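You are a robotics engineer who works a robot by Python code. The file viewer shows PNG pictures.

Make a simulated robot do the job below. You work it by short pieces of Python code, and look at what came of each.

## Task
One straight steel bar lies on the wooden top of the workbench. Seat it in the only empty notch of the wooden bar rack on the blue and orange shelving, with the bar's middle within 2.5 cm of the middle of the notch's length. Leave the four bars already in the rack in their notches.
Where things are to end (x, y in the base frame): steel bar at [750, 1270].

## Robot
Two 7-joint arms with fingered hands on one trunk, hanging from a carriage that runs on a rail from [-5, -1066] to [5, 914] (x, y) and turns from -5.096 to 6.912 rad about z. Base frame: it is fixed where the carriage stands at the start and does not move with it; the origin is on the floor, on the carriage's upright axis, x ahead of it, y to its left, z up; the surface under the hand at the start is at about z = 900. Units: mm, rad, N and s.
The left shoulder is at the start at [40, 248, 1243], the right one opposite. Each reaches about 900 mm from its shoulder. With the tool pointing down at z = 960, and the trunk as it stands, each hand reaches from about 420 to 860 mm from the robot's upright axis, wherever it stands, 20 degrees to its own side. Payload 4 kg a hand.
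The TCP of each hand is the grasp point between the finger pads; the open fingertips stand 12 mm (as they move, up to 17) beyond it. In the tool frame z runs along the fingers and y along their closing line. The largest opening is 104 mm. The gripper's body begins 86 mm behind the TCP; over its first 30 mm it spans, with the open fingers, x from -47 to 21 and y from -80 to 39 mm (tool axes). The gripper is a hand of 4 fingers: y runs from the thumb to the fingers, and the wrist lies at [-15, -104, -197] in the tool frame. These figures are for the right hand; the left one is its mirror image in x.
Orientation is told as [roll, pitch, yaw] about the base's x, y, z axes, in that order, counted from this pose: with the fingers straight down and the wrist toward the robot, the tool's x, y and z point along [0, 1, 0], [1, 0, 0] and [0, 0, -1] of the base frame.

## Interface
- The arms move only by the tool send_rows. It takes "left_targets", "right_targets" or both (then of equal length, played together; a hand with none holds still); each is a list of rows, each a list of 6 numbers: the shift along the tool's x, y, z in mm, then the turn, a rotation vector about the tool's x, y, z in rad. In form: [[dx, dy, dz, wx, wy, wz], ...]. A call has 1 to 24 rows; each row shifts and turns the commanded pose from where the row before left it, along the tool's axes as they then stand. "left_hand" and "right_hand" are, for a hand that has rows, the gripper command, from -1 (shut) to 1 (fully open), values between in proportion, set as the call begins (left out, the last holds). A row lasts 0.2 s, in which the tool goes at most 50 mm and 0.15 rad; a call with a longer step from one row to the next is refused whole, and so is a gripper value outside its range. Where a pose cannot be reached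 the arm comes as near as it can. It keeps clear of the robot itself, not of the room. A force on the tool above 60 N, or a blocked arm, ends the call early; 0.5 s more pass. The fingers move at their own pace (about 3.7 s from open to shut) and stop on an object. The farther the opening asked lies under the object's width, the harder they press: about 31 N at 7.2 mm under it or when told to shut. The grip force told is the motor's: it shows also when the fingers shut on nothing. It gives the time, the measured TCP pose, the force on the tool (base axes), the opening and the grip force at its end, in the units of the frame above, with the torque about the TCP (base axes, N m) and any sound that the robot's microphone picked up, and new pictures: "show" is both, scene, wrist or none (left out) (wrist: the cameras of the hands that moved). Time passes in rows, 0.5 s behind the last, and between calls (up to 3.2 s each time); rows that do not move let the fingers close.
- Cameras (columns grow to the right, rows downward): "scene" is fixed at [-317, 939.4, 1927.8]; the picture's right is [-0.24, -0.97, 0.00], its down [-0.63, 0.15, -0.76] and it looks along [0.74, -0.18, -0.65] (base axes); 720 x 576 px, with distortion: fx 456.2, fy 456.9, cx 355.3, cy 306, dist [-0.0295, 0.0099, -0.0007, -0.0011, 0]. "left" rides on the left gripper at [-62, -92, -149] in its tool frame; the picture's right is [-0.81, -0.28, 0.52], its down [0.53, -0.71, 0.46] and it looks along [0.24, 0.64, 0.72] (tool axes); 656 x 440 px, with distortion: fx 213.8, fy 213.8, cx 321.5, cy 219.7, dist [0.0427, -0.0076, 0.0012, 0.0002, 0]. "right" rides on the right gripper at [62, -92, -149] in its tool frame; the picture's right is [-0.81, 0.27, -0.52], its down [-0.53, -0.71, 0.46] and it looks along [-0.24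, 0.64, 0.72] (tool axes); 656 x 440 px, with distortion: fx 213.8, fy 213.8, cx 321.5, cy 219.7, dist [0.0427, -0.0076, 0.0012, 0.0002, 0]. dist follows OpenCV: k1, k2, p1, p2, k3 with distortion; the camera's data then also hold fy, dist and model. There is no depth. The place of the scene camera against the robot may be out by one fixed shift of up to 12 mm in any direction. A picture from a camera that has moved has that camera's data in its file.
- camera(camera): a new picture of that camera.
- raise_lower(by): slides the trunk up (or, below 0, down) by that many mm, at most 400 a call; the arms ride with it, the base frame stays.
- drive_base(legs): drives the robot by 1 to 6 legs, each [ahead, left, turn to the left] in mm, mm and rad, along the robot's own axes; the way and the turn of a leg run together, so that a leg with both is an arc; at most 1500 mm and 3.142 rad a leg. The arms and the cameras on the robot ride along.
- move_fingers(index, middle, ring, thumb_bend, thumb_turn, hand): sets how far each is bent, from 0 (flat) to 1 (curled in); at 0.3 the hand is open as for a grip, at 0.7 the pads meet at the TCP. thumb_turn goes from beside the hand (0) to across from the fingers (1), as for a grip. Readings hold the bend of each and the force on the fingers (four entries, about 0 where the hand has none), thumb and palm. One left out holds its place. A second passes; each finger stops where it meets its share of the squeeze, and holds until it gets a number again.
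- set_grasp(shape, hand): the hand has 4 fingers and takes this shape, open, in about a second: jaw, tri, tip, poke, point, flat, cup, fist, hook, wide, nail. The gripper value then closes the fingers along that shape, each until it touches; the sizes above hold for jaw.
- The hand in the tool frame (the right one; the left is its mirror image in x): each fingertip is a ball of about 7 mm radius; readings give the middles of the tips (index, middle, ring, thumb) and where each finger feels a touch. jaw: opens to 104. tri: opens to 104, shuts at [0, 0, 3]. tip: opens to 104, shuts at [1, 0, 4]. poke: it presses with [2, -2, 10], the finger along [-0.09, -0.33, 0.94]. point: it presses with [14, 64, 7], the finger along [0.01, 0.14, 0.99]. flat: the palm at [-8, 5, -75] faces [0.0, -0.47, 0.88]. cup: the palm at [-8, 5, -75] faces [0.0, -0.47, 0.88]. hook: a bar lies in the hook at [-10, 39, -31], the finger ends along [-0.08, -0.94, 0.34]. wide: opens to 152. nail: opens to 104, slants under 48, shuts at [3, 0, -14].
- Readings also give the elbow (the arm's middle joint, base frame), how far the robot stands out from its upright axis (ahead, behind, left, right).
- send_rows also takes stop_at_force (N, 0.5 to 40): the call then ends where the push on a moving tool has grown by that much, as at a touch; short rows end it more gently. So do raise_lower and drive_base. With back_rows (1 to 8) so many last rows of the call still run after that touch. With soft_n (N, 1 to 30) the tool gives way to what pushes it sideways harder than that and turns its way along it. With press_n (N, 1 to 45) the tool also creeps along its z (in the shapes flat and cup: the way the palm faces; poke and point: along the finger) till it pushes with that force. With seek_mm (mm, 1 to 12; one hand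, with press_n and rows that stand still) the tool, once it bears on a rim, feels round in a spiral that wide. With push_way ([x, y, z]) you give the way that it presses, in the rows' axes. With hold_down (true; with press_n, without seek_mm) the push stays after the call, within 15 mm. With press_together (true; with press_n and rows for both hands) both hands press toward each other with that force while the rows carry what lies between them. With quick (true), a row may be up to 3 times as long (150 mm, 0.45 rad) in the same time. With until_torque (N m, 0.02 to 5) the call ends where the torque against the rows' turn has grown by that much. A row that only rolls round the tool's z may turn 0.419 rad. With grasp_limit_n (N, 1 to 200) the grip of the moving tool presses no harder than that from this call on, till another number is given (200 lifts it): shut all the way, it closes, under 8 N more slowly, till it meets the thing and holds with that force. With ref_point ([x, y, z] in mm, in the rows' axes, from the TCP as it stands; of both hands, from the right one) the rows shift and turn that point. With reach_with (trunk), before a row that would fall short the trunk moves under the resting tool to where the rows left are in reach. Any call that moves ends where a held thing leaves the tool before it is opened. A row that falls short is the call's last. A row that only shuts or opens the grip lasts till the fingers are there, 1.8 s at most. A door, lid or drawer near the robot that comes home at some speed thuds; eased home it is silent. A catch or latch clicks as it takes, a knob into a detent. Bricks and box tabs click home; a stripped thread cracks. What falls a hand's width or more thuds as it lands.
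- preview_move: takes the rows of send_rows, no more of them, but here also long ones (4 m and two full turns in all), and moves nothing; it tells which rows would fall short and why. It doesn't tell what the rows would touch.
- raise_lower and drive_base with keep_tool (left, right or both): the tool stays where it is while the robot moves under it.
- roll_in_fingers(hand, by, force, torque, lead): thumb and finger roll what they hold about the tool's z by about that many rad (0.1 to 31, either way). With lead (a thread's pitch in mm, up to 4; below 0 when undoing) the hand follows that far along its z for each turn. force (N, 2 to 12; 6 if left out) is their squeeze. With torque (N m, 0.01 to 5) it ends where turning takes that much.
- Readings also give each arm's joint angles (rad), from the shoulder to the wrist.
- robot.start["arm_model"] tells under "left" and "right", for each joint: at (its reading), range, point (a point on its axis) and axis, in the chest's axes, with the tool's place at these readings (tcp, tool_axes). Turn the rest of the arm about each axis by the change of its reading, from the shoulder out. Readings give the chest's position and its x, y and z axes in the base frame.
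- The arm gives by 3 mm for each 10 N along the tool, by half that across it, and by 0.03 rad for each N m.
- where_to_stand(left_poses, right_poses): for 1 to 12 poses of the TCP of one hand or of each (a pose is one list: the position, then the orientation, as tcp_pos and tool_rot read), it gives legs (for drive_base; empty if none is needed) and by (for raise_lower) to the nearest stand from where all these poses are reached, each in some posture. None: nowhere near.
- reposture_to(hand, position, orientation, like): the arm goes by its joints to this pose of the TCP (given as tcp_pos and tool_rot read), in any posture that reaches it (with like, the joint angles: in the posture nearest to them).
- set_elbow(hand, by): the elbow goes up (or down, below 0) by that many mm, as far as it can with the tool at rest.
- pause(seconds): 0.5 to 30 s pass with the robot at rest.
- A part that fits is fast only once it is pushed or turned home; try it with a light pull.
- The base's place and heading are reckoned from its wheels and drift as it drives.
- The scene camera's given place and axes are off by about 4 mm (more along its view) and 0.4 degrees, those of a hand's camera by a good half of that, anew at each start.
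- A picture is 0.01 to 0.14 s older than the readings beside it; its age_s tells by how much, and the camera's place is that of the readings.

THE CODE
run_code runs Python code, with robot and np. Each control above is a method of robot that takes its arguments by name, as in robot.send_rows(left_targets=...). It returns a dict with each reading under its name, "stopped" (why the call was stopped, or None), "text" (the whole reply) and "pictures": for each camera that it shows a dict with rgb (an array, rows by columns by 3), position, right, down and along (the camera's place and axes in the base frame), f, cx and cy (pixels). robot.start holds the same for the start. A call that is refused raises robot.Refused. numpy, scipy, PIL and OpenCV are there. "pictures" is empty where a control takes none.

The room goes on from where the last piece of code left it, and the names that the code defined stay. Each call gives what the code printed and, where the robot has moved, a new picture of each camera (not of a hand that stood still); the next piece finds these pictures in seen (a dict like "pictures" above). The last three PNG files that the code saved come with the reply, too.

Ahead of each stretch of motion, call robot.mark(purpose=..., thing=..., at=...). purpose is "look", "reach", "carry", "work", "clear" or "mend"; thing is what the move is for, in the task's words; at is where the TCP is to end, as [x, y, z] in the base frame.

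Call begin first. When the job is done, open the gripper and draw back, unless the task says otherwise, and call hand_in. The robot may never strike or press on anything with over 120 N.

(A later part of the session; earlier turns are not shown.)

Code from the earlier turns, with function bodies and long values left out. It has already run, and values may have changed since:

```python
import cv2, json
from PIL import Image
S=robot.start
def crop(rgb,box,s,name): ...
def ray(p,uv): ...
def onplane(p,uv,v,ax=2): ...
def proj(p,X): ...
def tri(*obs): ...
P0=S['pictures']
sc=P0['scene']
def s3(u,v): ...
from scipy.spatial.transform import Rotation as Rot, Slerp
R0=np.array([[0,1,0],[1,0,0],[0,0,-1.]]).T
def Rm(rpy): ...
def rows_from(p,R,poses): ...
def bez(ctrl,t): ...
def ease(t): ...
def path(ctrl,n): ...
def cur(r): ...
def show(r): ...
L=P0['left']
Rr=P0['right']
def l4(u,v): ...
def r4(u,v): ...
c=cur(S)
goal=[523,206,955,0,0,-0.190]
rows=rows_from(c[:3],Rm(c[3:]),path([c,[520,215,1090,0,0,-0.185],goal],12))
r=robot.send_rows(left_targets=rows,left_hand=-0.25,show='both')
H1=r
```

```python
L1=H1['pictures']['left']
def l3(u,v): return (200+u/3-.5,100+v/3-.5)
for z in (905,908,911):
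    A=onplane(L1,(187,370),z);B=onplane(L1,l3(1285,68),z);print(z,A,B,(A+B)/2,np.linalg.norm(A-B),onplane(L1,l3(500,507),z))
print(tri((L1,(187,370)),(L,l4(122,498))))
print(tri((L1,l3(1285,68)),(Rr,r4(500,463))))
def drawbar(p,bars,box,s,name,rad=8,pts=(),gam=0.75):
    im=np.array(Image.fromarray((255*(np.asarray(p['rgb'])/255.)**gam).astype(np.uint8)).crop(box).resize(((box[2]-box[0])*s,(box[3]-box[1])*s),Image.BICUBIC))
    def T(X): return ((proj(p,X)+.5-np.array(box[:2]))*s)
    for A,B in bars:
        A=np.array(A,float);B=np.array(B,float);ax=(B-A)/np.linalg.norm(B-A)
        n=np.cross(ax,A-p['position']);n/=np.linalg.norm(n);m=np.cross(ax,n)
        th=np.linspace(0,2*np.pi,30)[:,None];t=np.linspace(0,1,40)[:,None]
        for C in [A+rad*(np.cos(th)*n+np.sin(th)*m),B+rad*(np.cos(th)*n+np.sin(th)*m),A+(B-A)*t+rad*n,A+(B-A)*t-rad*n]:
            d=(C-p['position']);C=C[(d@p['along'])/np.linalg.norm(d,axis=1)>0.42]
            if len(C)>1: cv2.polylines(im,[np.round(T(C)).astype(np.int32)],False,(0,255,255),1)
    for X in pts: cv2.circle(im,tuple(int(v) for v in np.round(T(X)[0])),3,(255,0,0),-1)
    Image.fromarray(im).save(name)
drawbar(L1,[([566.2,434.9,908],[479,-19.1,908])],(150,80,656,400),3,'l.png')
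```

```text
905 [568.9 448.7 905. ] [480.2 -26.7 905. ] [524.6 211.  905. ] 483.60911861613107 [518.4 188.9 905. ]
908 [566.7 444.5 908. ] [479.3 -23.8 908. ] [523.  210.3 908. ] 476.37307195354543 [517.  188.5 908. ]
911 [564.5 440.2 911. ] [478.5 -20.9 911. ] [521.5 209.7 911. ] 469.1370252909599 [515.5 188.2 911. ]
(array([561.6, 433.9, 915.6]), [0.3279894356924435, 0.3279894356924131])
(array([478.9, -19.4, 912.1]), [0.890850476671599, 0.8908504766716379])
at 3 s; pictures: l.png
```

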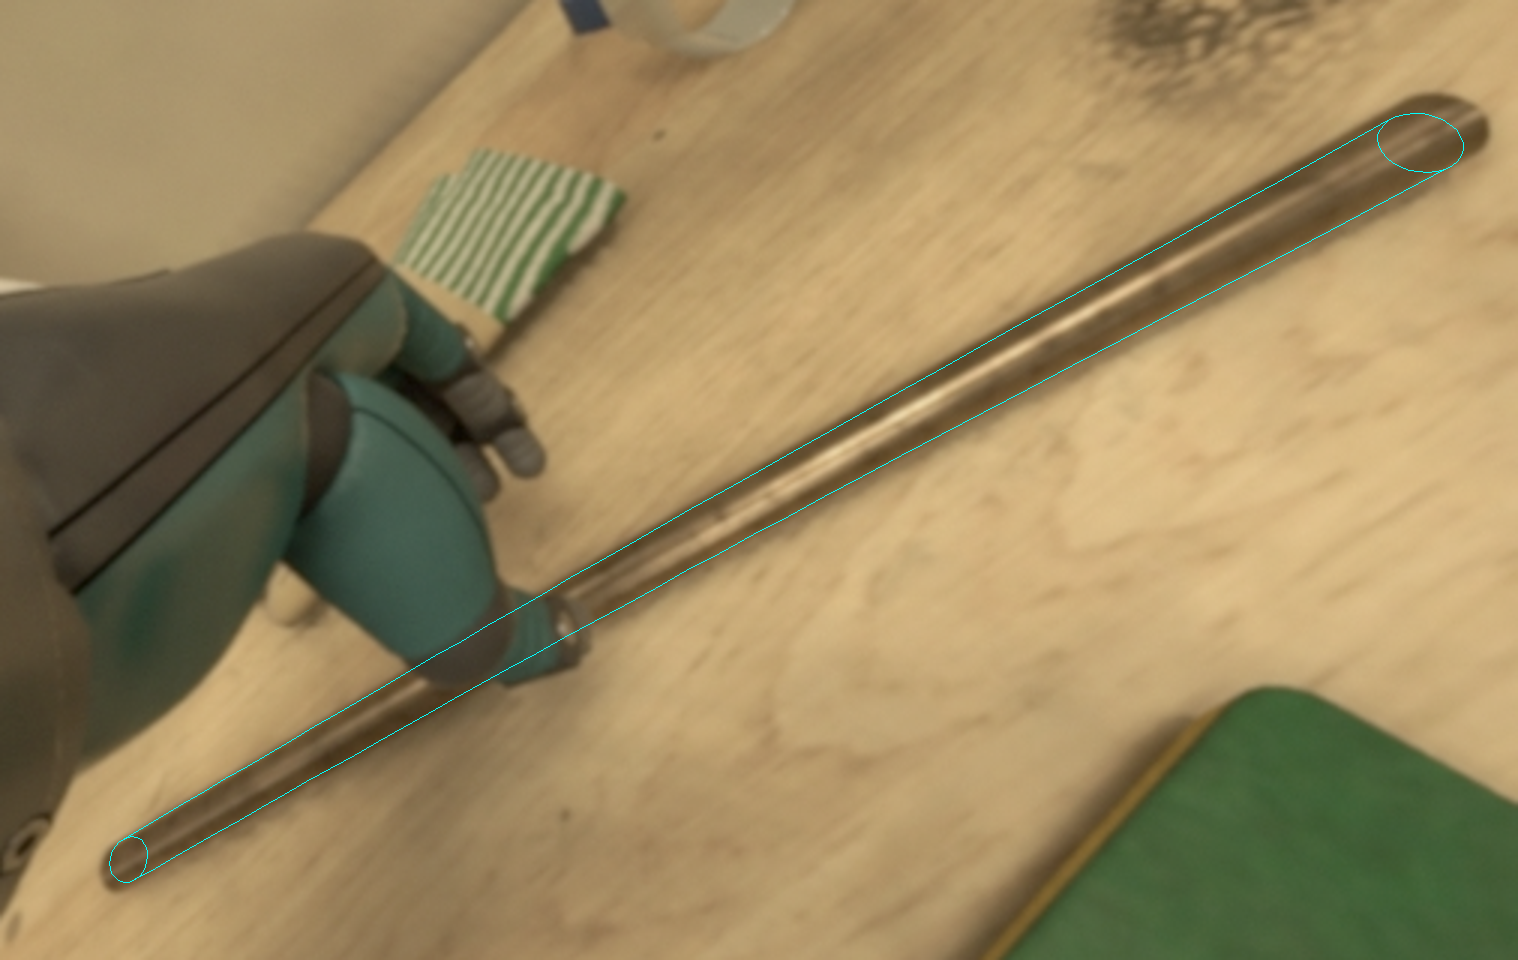

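```python
cmd=(np.array(goal[:3],float),Rm(goal[3:]))
Q=Rm([0,0,-0.186])
poses=[([521.8,206.3,945],Q),([520.7,206.5,933],Q),([520.7,206.5,923],Q)]+[([520.7,206.5,z],Q) for z in (920,918,916.5,915,913.5,912,910.5,909,907.5)]
r=robot.send_rows(left_targets=rows_from(*cmd,poses),stop_at_force=3,show='wrist');show(r);print(r['text'][:400]);H2=r
crop(r['pictures']['left']['rgb'],(240,170,440,330),5,'l.png')
```

```text
stopped stopped in row 12 (left hand): the force on the tool changed by as much as was asked; the commanded pose now lies on the row's line, as far along as the tool got
time_s 6.5
left_tcp_pos [520.8, 206.9, 912.3]
left_tool_rot [-0.001, -0.002, -0.188]
left_ft_force [0.6, 0.3, 0.6]
left_ft_torque [-0.01, 0.01, -0.01]
left_grip_width 40.0
left_grip_force 0.2
left_finger forces [0.4, 0.0, 0.0, 0.0, 0.2, 0.0]
left_fingertips [[-5.8, 26.5, 3.5], [11.1, 27.2, 3.2], [26.5, 27.1, 0.2], [-0.4, -27.4, 2.8]]
left_joint angles [0.417, 0.792, -0.6, 2.053, 0.559, -1.3, 0.6]
left_elbow [158.2, 467.7, 1032.3]
right_tcp_pos [644.7, -68.2, 1186.5]
chest position [0.4, -1.1, 1242.0]
robot x, y, heading [-3.8, 1.8, -0.003]
time_s: 6.5
left_tcp_pos: [520.8, 206.9, 912.3]
left_tool_rot: [-0.001, -0.002, -0.188]
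left_ft_force: [0.6, 0.3, 0.6]
left_ft_torque: [-0.01, 0.01, -0.01]
left_grip_width: 40.0
left_grip_force: 0.2
left_shape: jaw
left_bend: [0.55, 0.55, 0.55, 0.54, 1.0]
left_finger forces: [0.4, 0.0, 0.0, 0.0, 0.2, 0.0]
left_fingertips: [[-5.8, 26.5, 3.5], [11.1, 27.2, 3.2], [26.5, 27.1, 0.2], [-0.4, -27.4, 2.8]
at 7 s; pictures: scene, left, l.png
```

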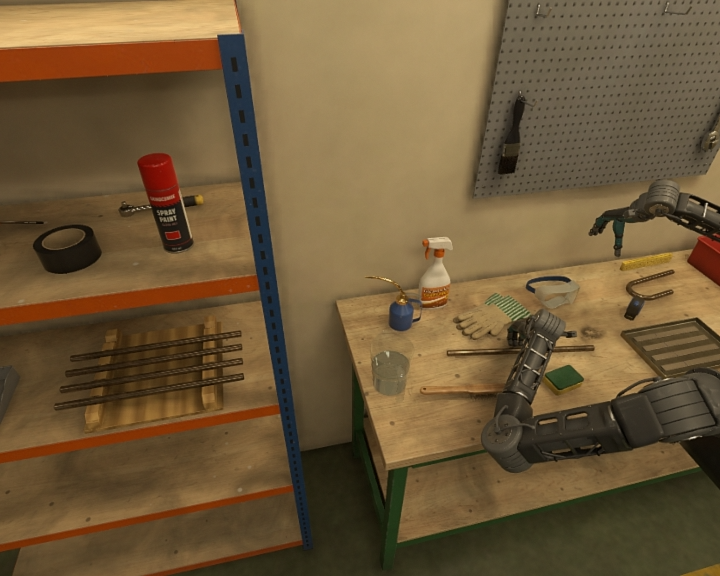

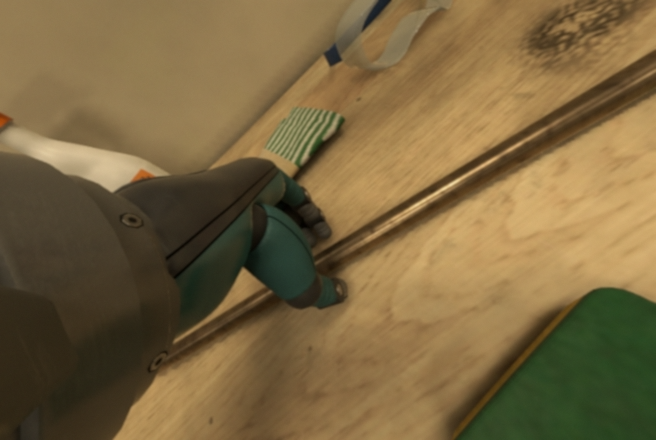

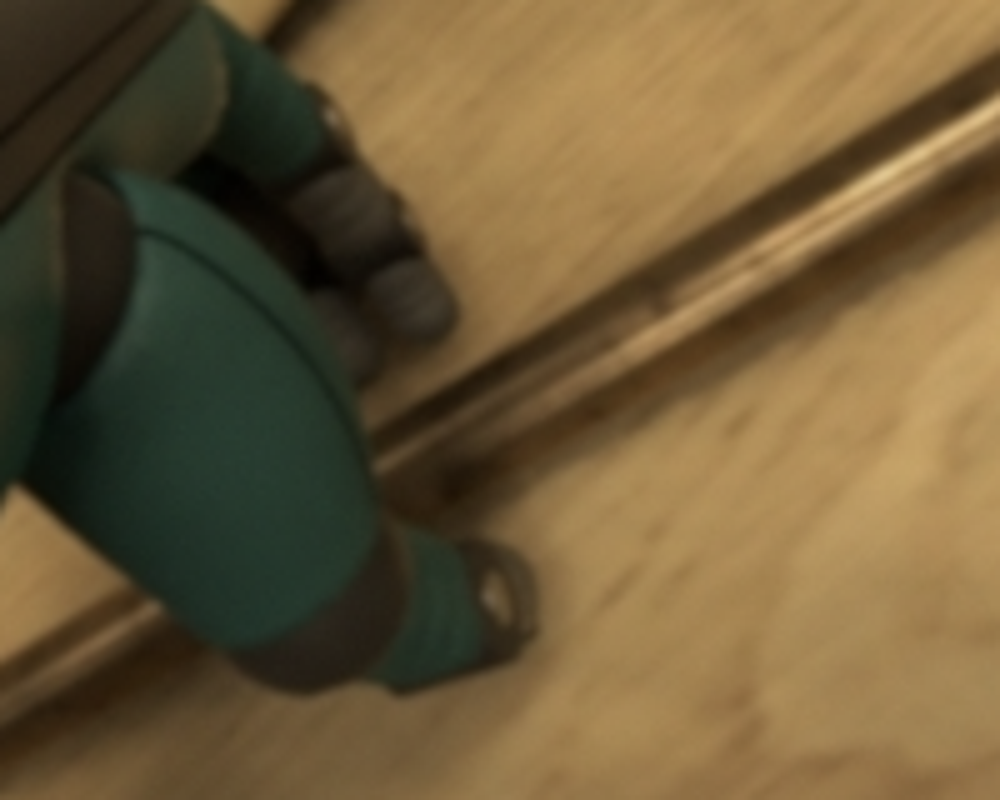

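```python
r=robot.send_rows(left_targets=[[0,0,0,0,0,0]],left_hand=-1,show='wrist');show(r);print(r['text'][:900]);H3=r
crop(r['pictures']['left']['rgb'],(240,170,440,330),5,'l.png')
```

```text
stopped None
time_s 8.8
left_tcp_pos [518.9, 206.3, 911.7]
left_tool_rot [-0.001, -0.002, -0.189]
left_ft_force [-1.1, -0.1, 0.0]
left_ft_torque [-0.03, 0.0, -0.12]
left_grip_width 10.3
left_grip_force 31.1
left_finger forces [15.7, 8.9, 4.0, 0.0, 30.3, 0.1]
left_fingertips [[-5.2, 9.9, 3.8], [9.8, 11.3, 3.0], [27.3, 10.5, 0.5], [0.7, -16.0, 2.8]]
left_joint angles [0.414, 0.796, -0.6, 2.056, 0.56, -1.299, 0.599]
left_elbow [161.0, 465.3, 1033.7]
right_tcp_pos [644.4, -68.1, 1186.4]
chest position [-0.0, -1.1, 1242.0]
robot x, y, heading [-3.8, 1.8, -0.003]
time_s: 8.8
left_tcp_pos: [518.9, 206.3, 911.7]
left_tool_rot: [-0.001, -0.002, -0.189]
left_ft_force: [-1.1, -0.1, 0.0]
left_mean force: [-0.07, -0.03, 0.75]
left_ft_torque: [-0.03, 0.0, -0.12]
left_grip_width: 10.3
left_grip_force: 31.1
left_shape: jaw
left_bend: [0.68, 0.68, 0.68, 0.63, 1.0]
left_finger forces: [15.7, 8.9, 4.0, 0.0, 30.3, 0.1]
left_fingertips: [[-5.2, 9.9, 3.8], [9.8, 11.3, 3.0], [27.3, 10.5, 0.5], [0.7, -16.0, 2.8]]
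left_touch: [[-5.2, 6.0, 3.9], [10.9, 6.2, 2.8], [26.4, 6.5, -0.8], [0.1, -11.8, 2.7]]
left_joint angles: [0.414, 0.796, -0.6, 2.056, 0.56, -1.299, 0.599]
left_elbow: [161.0, 465.3, 1033.7]
right_tcp_pos: [644.4, -68.1, 1186.4]
right_tool_rot: [0.0, -0.002, 0.0]
right_ft_force: [-0.6, -0.7, -0.7]
right_mean force: [-0.12, -0.13, 0.09]
right_ft_torque: [0.01, -0.02, 0.01]
right_grip_width: 103.5
right_grip_force: 0.0
right_shape: jaw
right_bend: [0.3, 0.3,
at 9 s; pictures: scene, left, l.png
```

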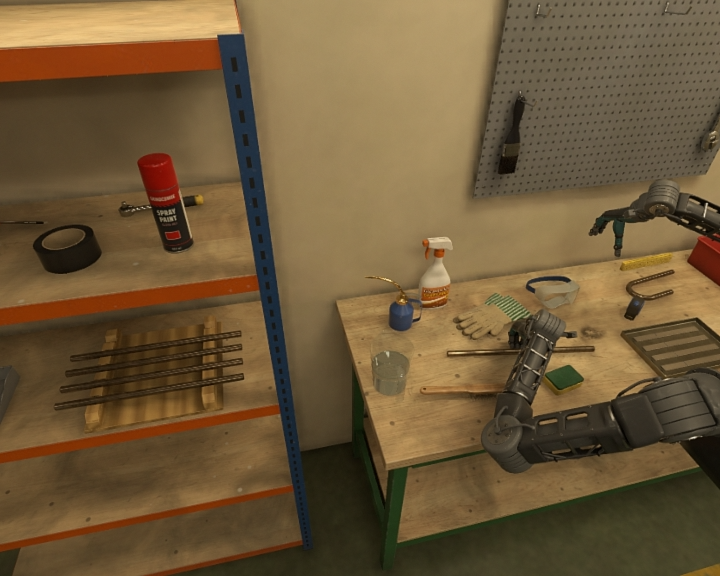

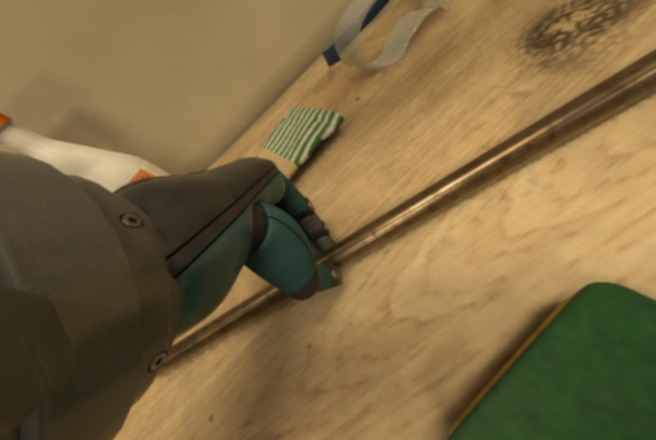

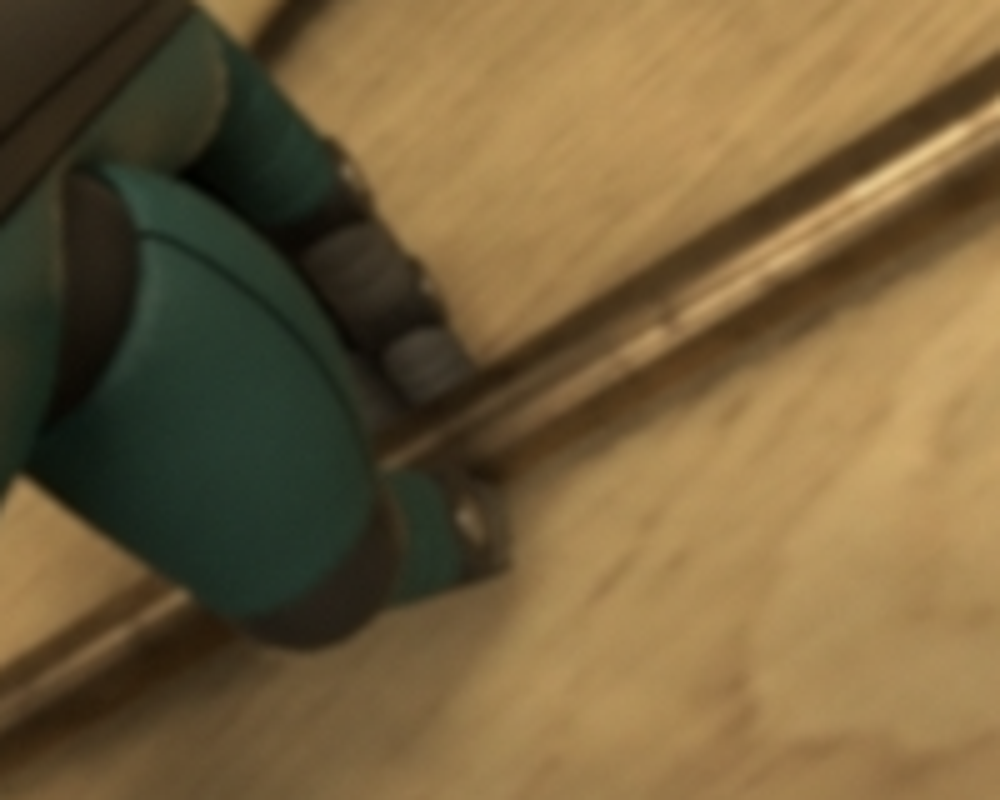

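```python
robot.mark(purpose='carry',thing='steel bar',at=[519,206,957])
r=robot.send_rows(left_targets=[[0,0,-d,0,0,0] for d in (3,5,7,9,11,10)],show='both');show(r);print(r.get('left_touch'));H4=r
crop(r['pictures']['left']['rgb'],(240,170,440,330),5,'l.png')
```

```text
stopped None
time_s 10.3
left_tcp_pos [521.1, 206.6, 958.1]
left_tool_rot [-0.004, -0.004, -0.186]
left_ft_force [0.8, 0.3, -9.9]
left_ft_torque [0.01, -0.02, -0.01]
left_grip_width 8.6
left_grip_force 30.7
left_finger forces [17.5, 7.8, 2.6, 0.0, 27.4, 0.0]
left_fingertips [[-6.8, 10.6, 4.0], [10.0, 10.6, 4.1], [27.0, 8.1, -1.0], [-1.7, -16.2, 2.6]]
left_joint angles [0.483, 0.798, -0.564, 2.103, 0.623, -1.403, 0.599]
left_elbow [171.5, 469.4, 1041.9]
right_tcp_pos [644.2, -68.4, 1186.4]
chest position [-0.1, -1.3, 1242.0]
robot x, y, heading [-3.8, 1.8, -0.003]
[[-7.4, 6.6, 3.8], [10.9, 6.2, 2.4], [27.4, 4.1, 1.4], [-1.5, -11.1, 3.0]]
at 10 s; pictures: scene, left, l.png
```

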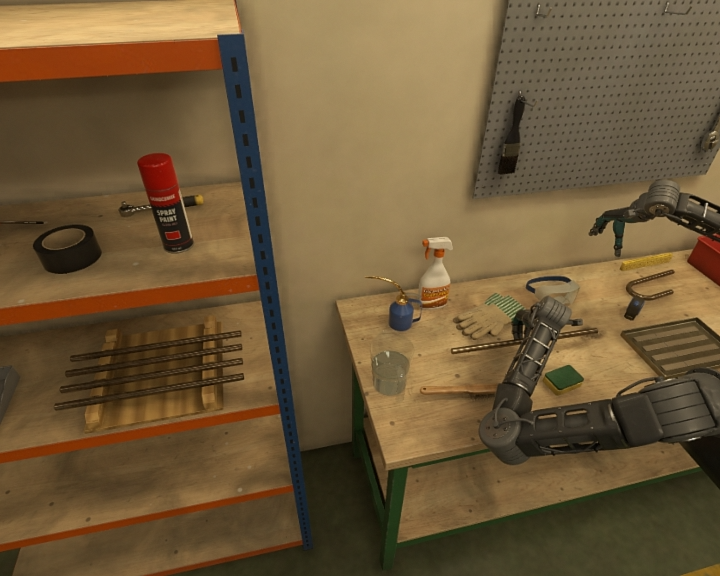

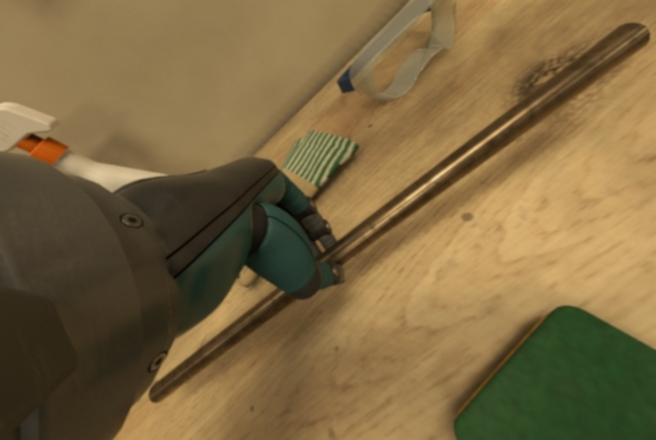

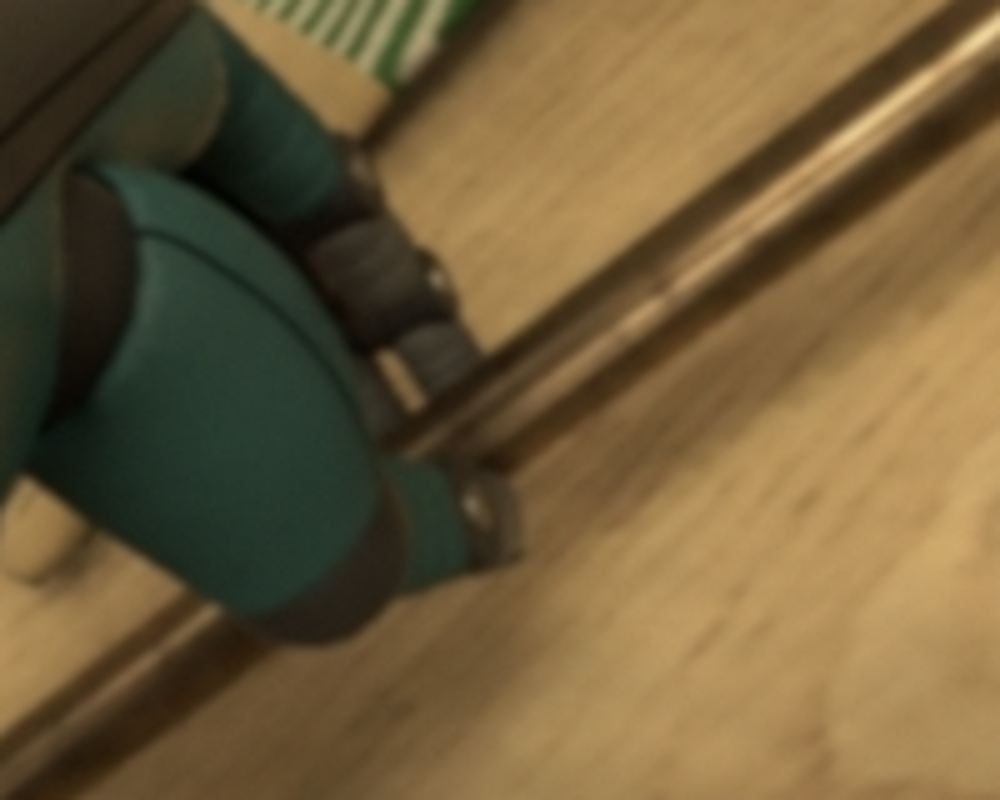

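```python
from scipy.optimize import least_squares
print(seen.keys())
L4=seen['left'];s4=seen['scene']
crop(s4['rgb'],(440,300,620,380),7,'bar.png')
A=tri((L4,(155,394)),(s4,(452,350.5)));B=tri((L4,(634,35)),(s4,(597,330.5)))
print(A,B,np.linalg.norm(A[0]-B[0]))
def totool(r,X): return Rm(r['left_tool_rot']).T@(np.array(X)-np.array(r['left_tcp_pos']))
print(totool(H4,A[0]),totool(H4,B[0]))
drawbar(L4,[(A[0],B[0])],(130,0,656,420),3,'l.png',rad=9)
drawbar(H4['pictures']['left'],[(A[0],B[0])],(130,0,656,420),3,'l0.png',rad=9)
```

```text
dict_keys(['scene', 'right', 'left'])
(array([537.6, 434.7, 949.2]), [0.6709549125608417, 0.6709549125609577]) (array([498.9, -31.8, 962.6]), [0.1824532354026653, 0.18245323540268021]) 468.32879074538954
[227.2 -26.    7.8] [-238.4   22.3   -3.4]
at 10 s; pictures: bar.png, l.png, l0.png
```

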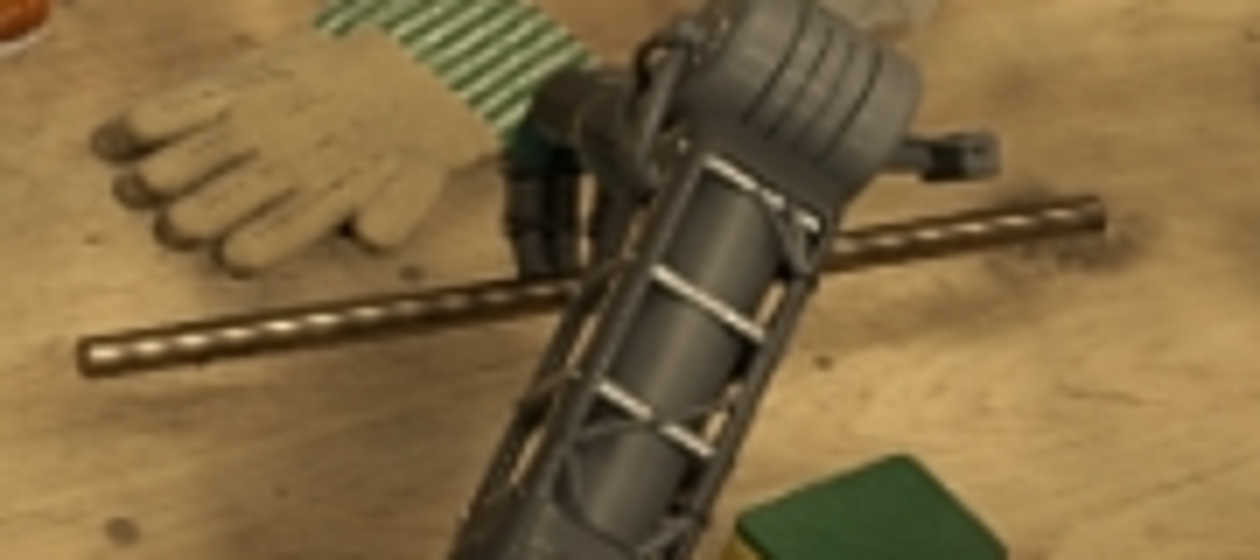

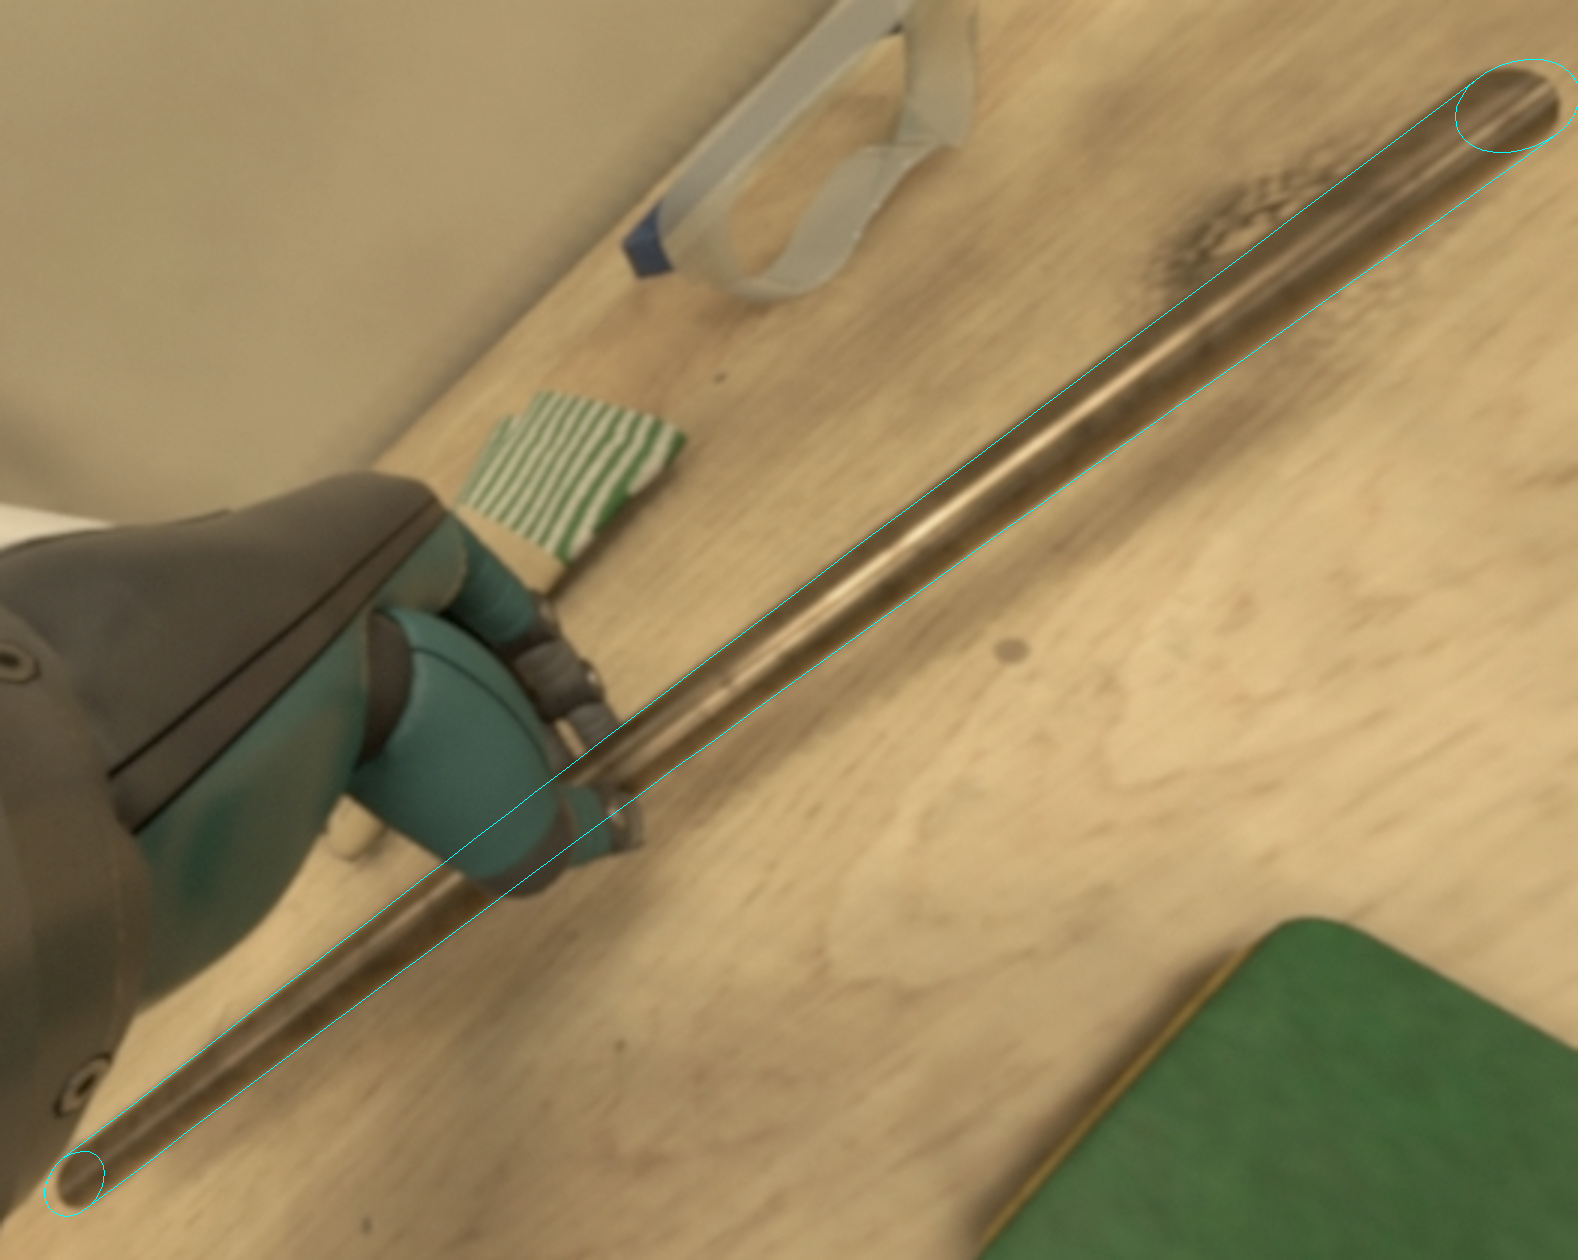

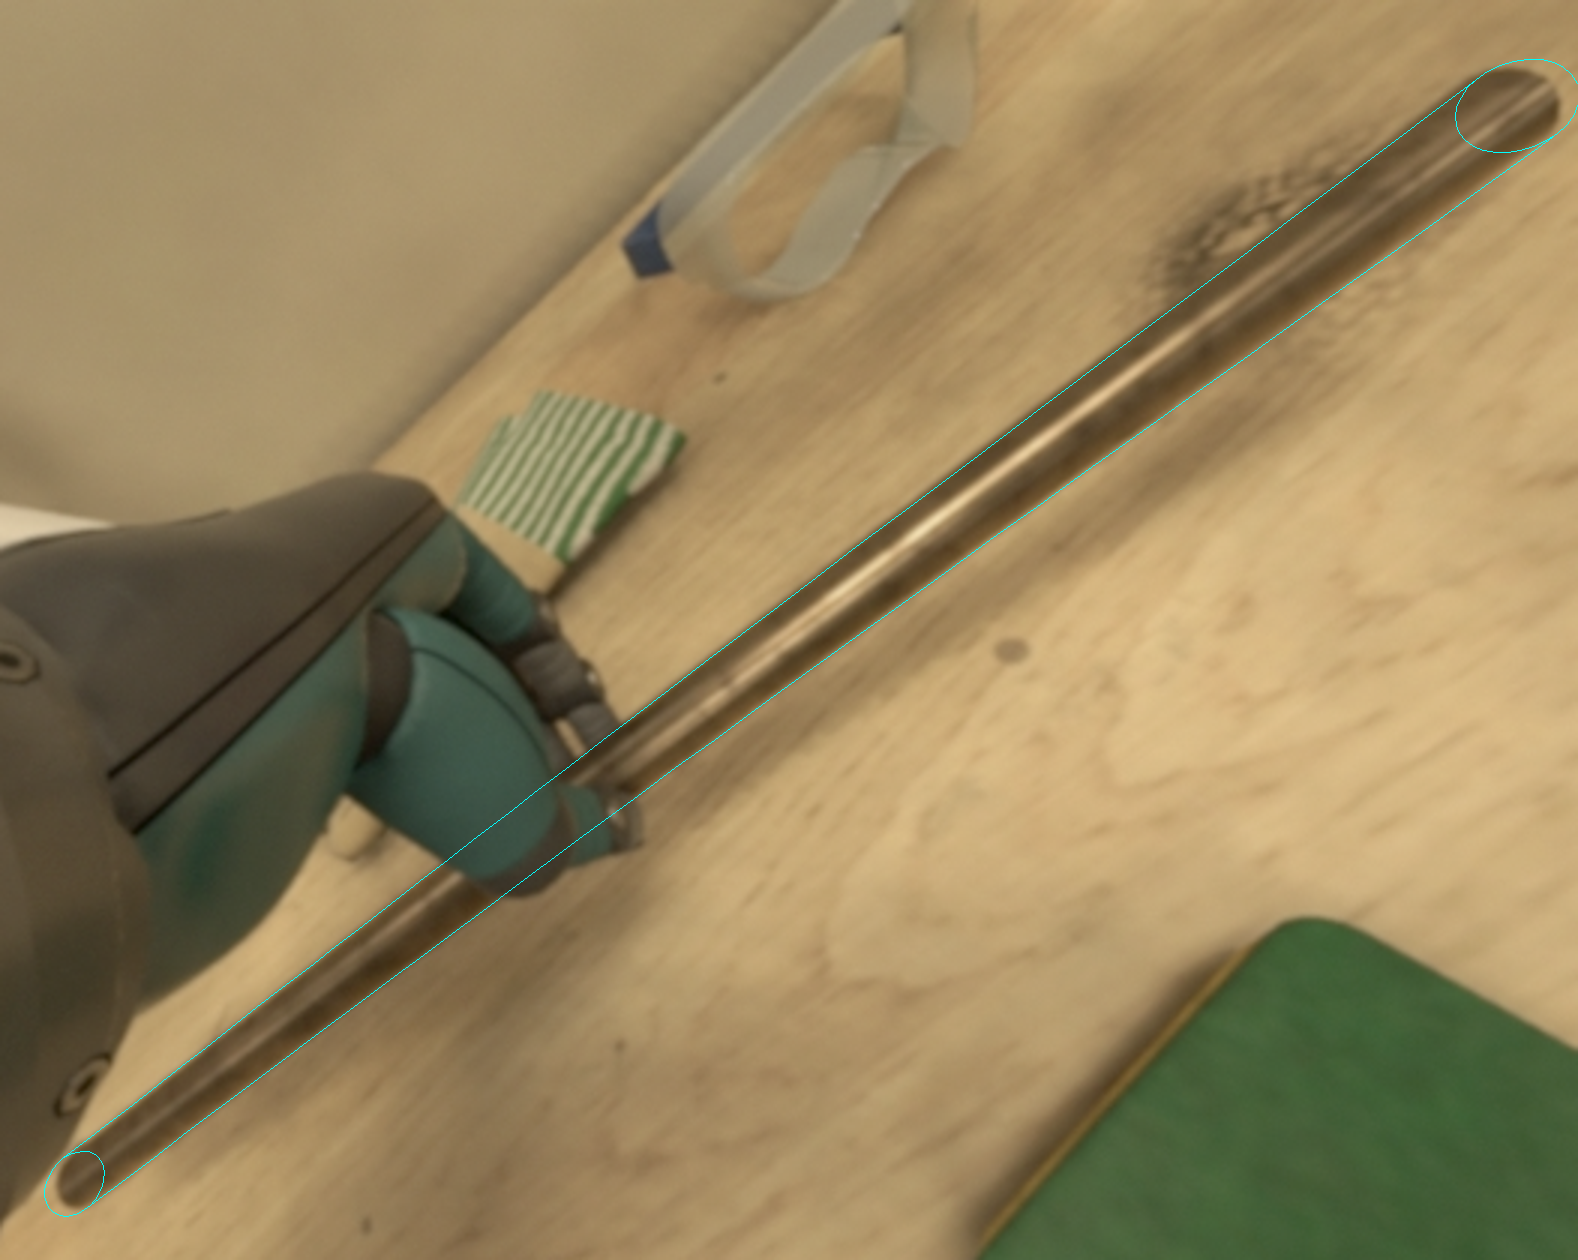

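```python
At=np.array([224,-25.7,7.7]);Bt=np.array([-235,22,-3.3])
def toolR(At,Bt,pitch,dirw):
    u=(At-Bt)/np.linalg.norm(At-Bt); d=np.array(dirw,float);d/=np.linalg.norm(d)
    zt=np.array([0,0,1.]);zt=zt-u*(u@zt);zt/=np.linalg.norm(zt)
    dn=np.array([0,0,-1.]);dn=dn-d*(d@dn);dn/=np.linalg.norm(dn);fw=np.cross(dn,d)
    zw=np.cos(pitch)*dn+np.sin(pitch)*fw
    return np.stack([d,np.cross(zw,d),zw],1)@np.stack([u,np.cross(zt,u),zt],1).T
def rpy(R): return Rot.from_matrix(R@R0.T).as_euler('xyz')
Rf=toolR(At,Bt,0.33,[0.016,1,0]);ef=rpy(Rf);print(np.round(ef,3).tolist())
Rc=toolR(At,Bt,0.05,[0.016,1,0]);ec=rpy(Rc);print(np.round(ec,3).tolist())
c=cur(H4)
carry=[375,473,1108]+list(ec)
pc=path([c,[505,215,1090]+c[3:],[400,330,1110]+list(ec),carry],16)
rows=rows_from(c[:3],Rm(c[3:]),pc+[([540,473,1085],Rf),([750,473,1060],Rf),([752,473,1008],Rf)])
print(robot.preview_move(left_targets=rows)['text'])
print([round(np.linalg.norm(x[:3])) for x in rows])
def camat(p,R):
    Rl=Rm(H4['left_tool_rot']);q=dict(L4)
    q['position']=np.array(p)+R@Rl.T@(L4['position']-np.array(H4['left_tcp_pos']))
    for k in('right','down','along'): q[k]=R@Rl.T@L4[k]
    return q
bars=[([x+4,1500,1012],[x-4,1038,1012]) for x in (532,588,644,700,755)]
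drawbar(camat([379,1273,1108],Rc),bars,(0,0,656,440),2,'a.png',pts=[[753,1127,1012],[757,1405,1012]])
drawbar(camat([752,1273,1060],Rf),bars,(0,0,656,440),2,'b.png',pts=[[753,1127,1012],[757,1405,1012]])
```

```text
[0.059, -0.326, -0.125]
[0.029, -0.047, -0.12]
every row is in reach
left fingertips at the last pose, as now bent (base frame): [[763.0, 465.0, 1007.0], [763.0, 482.0, 1007.0], [762.0, 499.0, 1012.0], [737.0, 473.0, 999.0]]
[10, 15, 18, 21, 24, 27, 29, 31, 33, 33, 32, 30, 26, 22, 17, 11, 167, 211, 52]
at 10 s; pictures: scene, a.png, b.png
```

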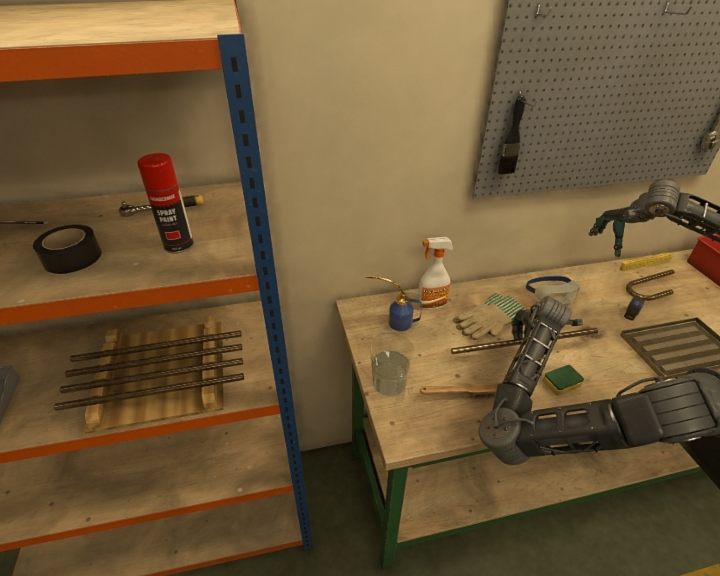

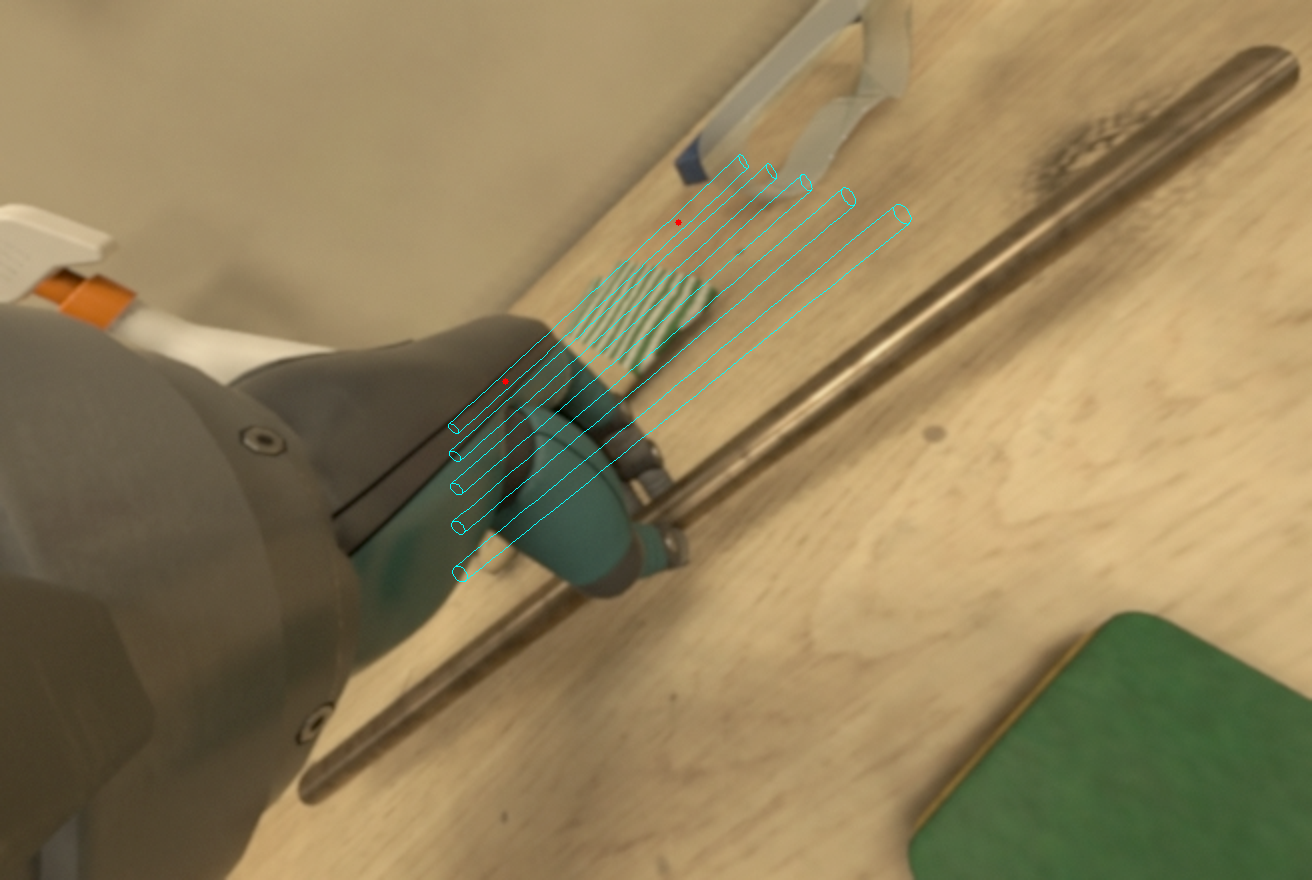

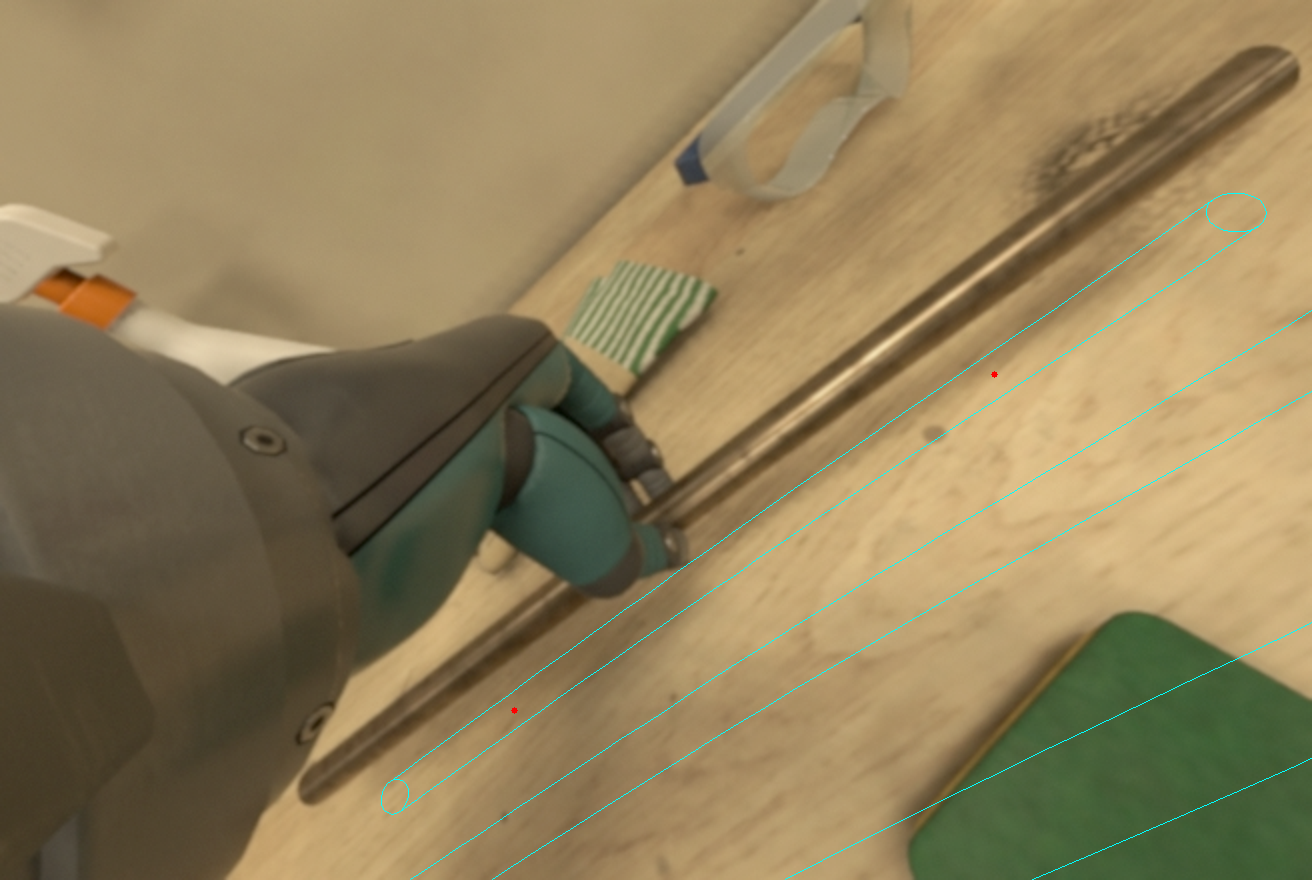

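```python
robot.mark(purpose='carry',thing='steel bar',at=[375,473,1108])
r=robot.send_rows(left_targets=rows_from(c[:3],Rm(c[3:]),pc),show='both');show(r);print(r.get('left_touch'),r['stands out']);H5=r
def barw(r): 
    R=Rm(r['left_tool_rot']);p=np.array(r['left_tcp_pos']);return p+R@At,p+R@Bt
print(barw(r))
drawbar(r['pictures']['left'],[barw(r)],(0,0,656,440),2,'a.png',rad=9)
```

```text
stopped None
time_s 14.6
left_tcp_pos [376.9, 472.5, 1109.1]
left_tool_rot [0.029, -0.044, -0.122]
left_ft_force [-0.9, 0.6, -9.4]
left_ft_torque [0.0, -0.03, 0.0]
left_grip_width 8.1
left_grip_force 30.7
left_finger forces [15.7, 10.1, 2.4, 0.1, 28.1, 0.0]
left_fingertips [[-6.8, 10.6, 4.0], [9.7, 11.2, 3.8], [26.1, 10.2, -0.2], [-0.6, -16.0, 3.3]]
left_joint angles [-0.211, 0.866, 0.857, 2.274, 1.201, -1.707, 0.016]
left_elbow [21.5, 512.3, 1049.5]
right_tcp_pos [644.3, -68.6, 1186.3]
chest position [-0.1, -1.6, 1242.0]
robot x, y, heading [-3.8, 1.8, -0.003]
[[-6.7, 7.5, 3.9], [9.4, 6.4, 4.6], [27.1, 4.6, 2.3], [-0.1, -11.8, 2.7]] [719.0, 94.0, 585.0, 435.0]
(array([ 378.7,  698.1, 1106.8]), array([ 370.3,  236.6, 1106.6]))
at 15 s; pictures: scene, left, a.png
```

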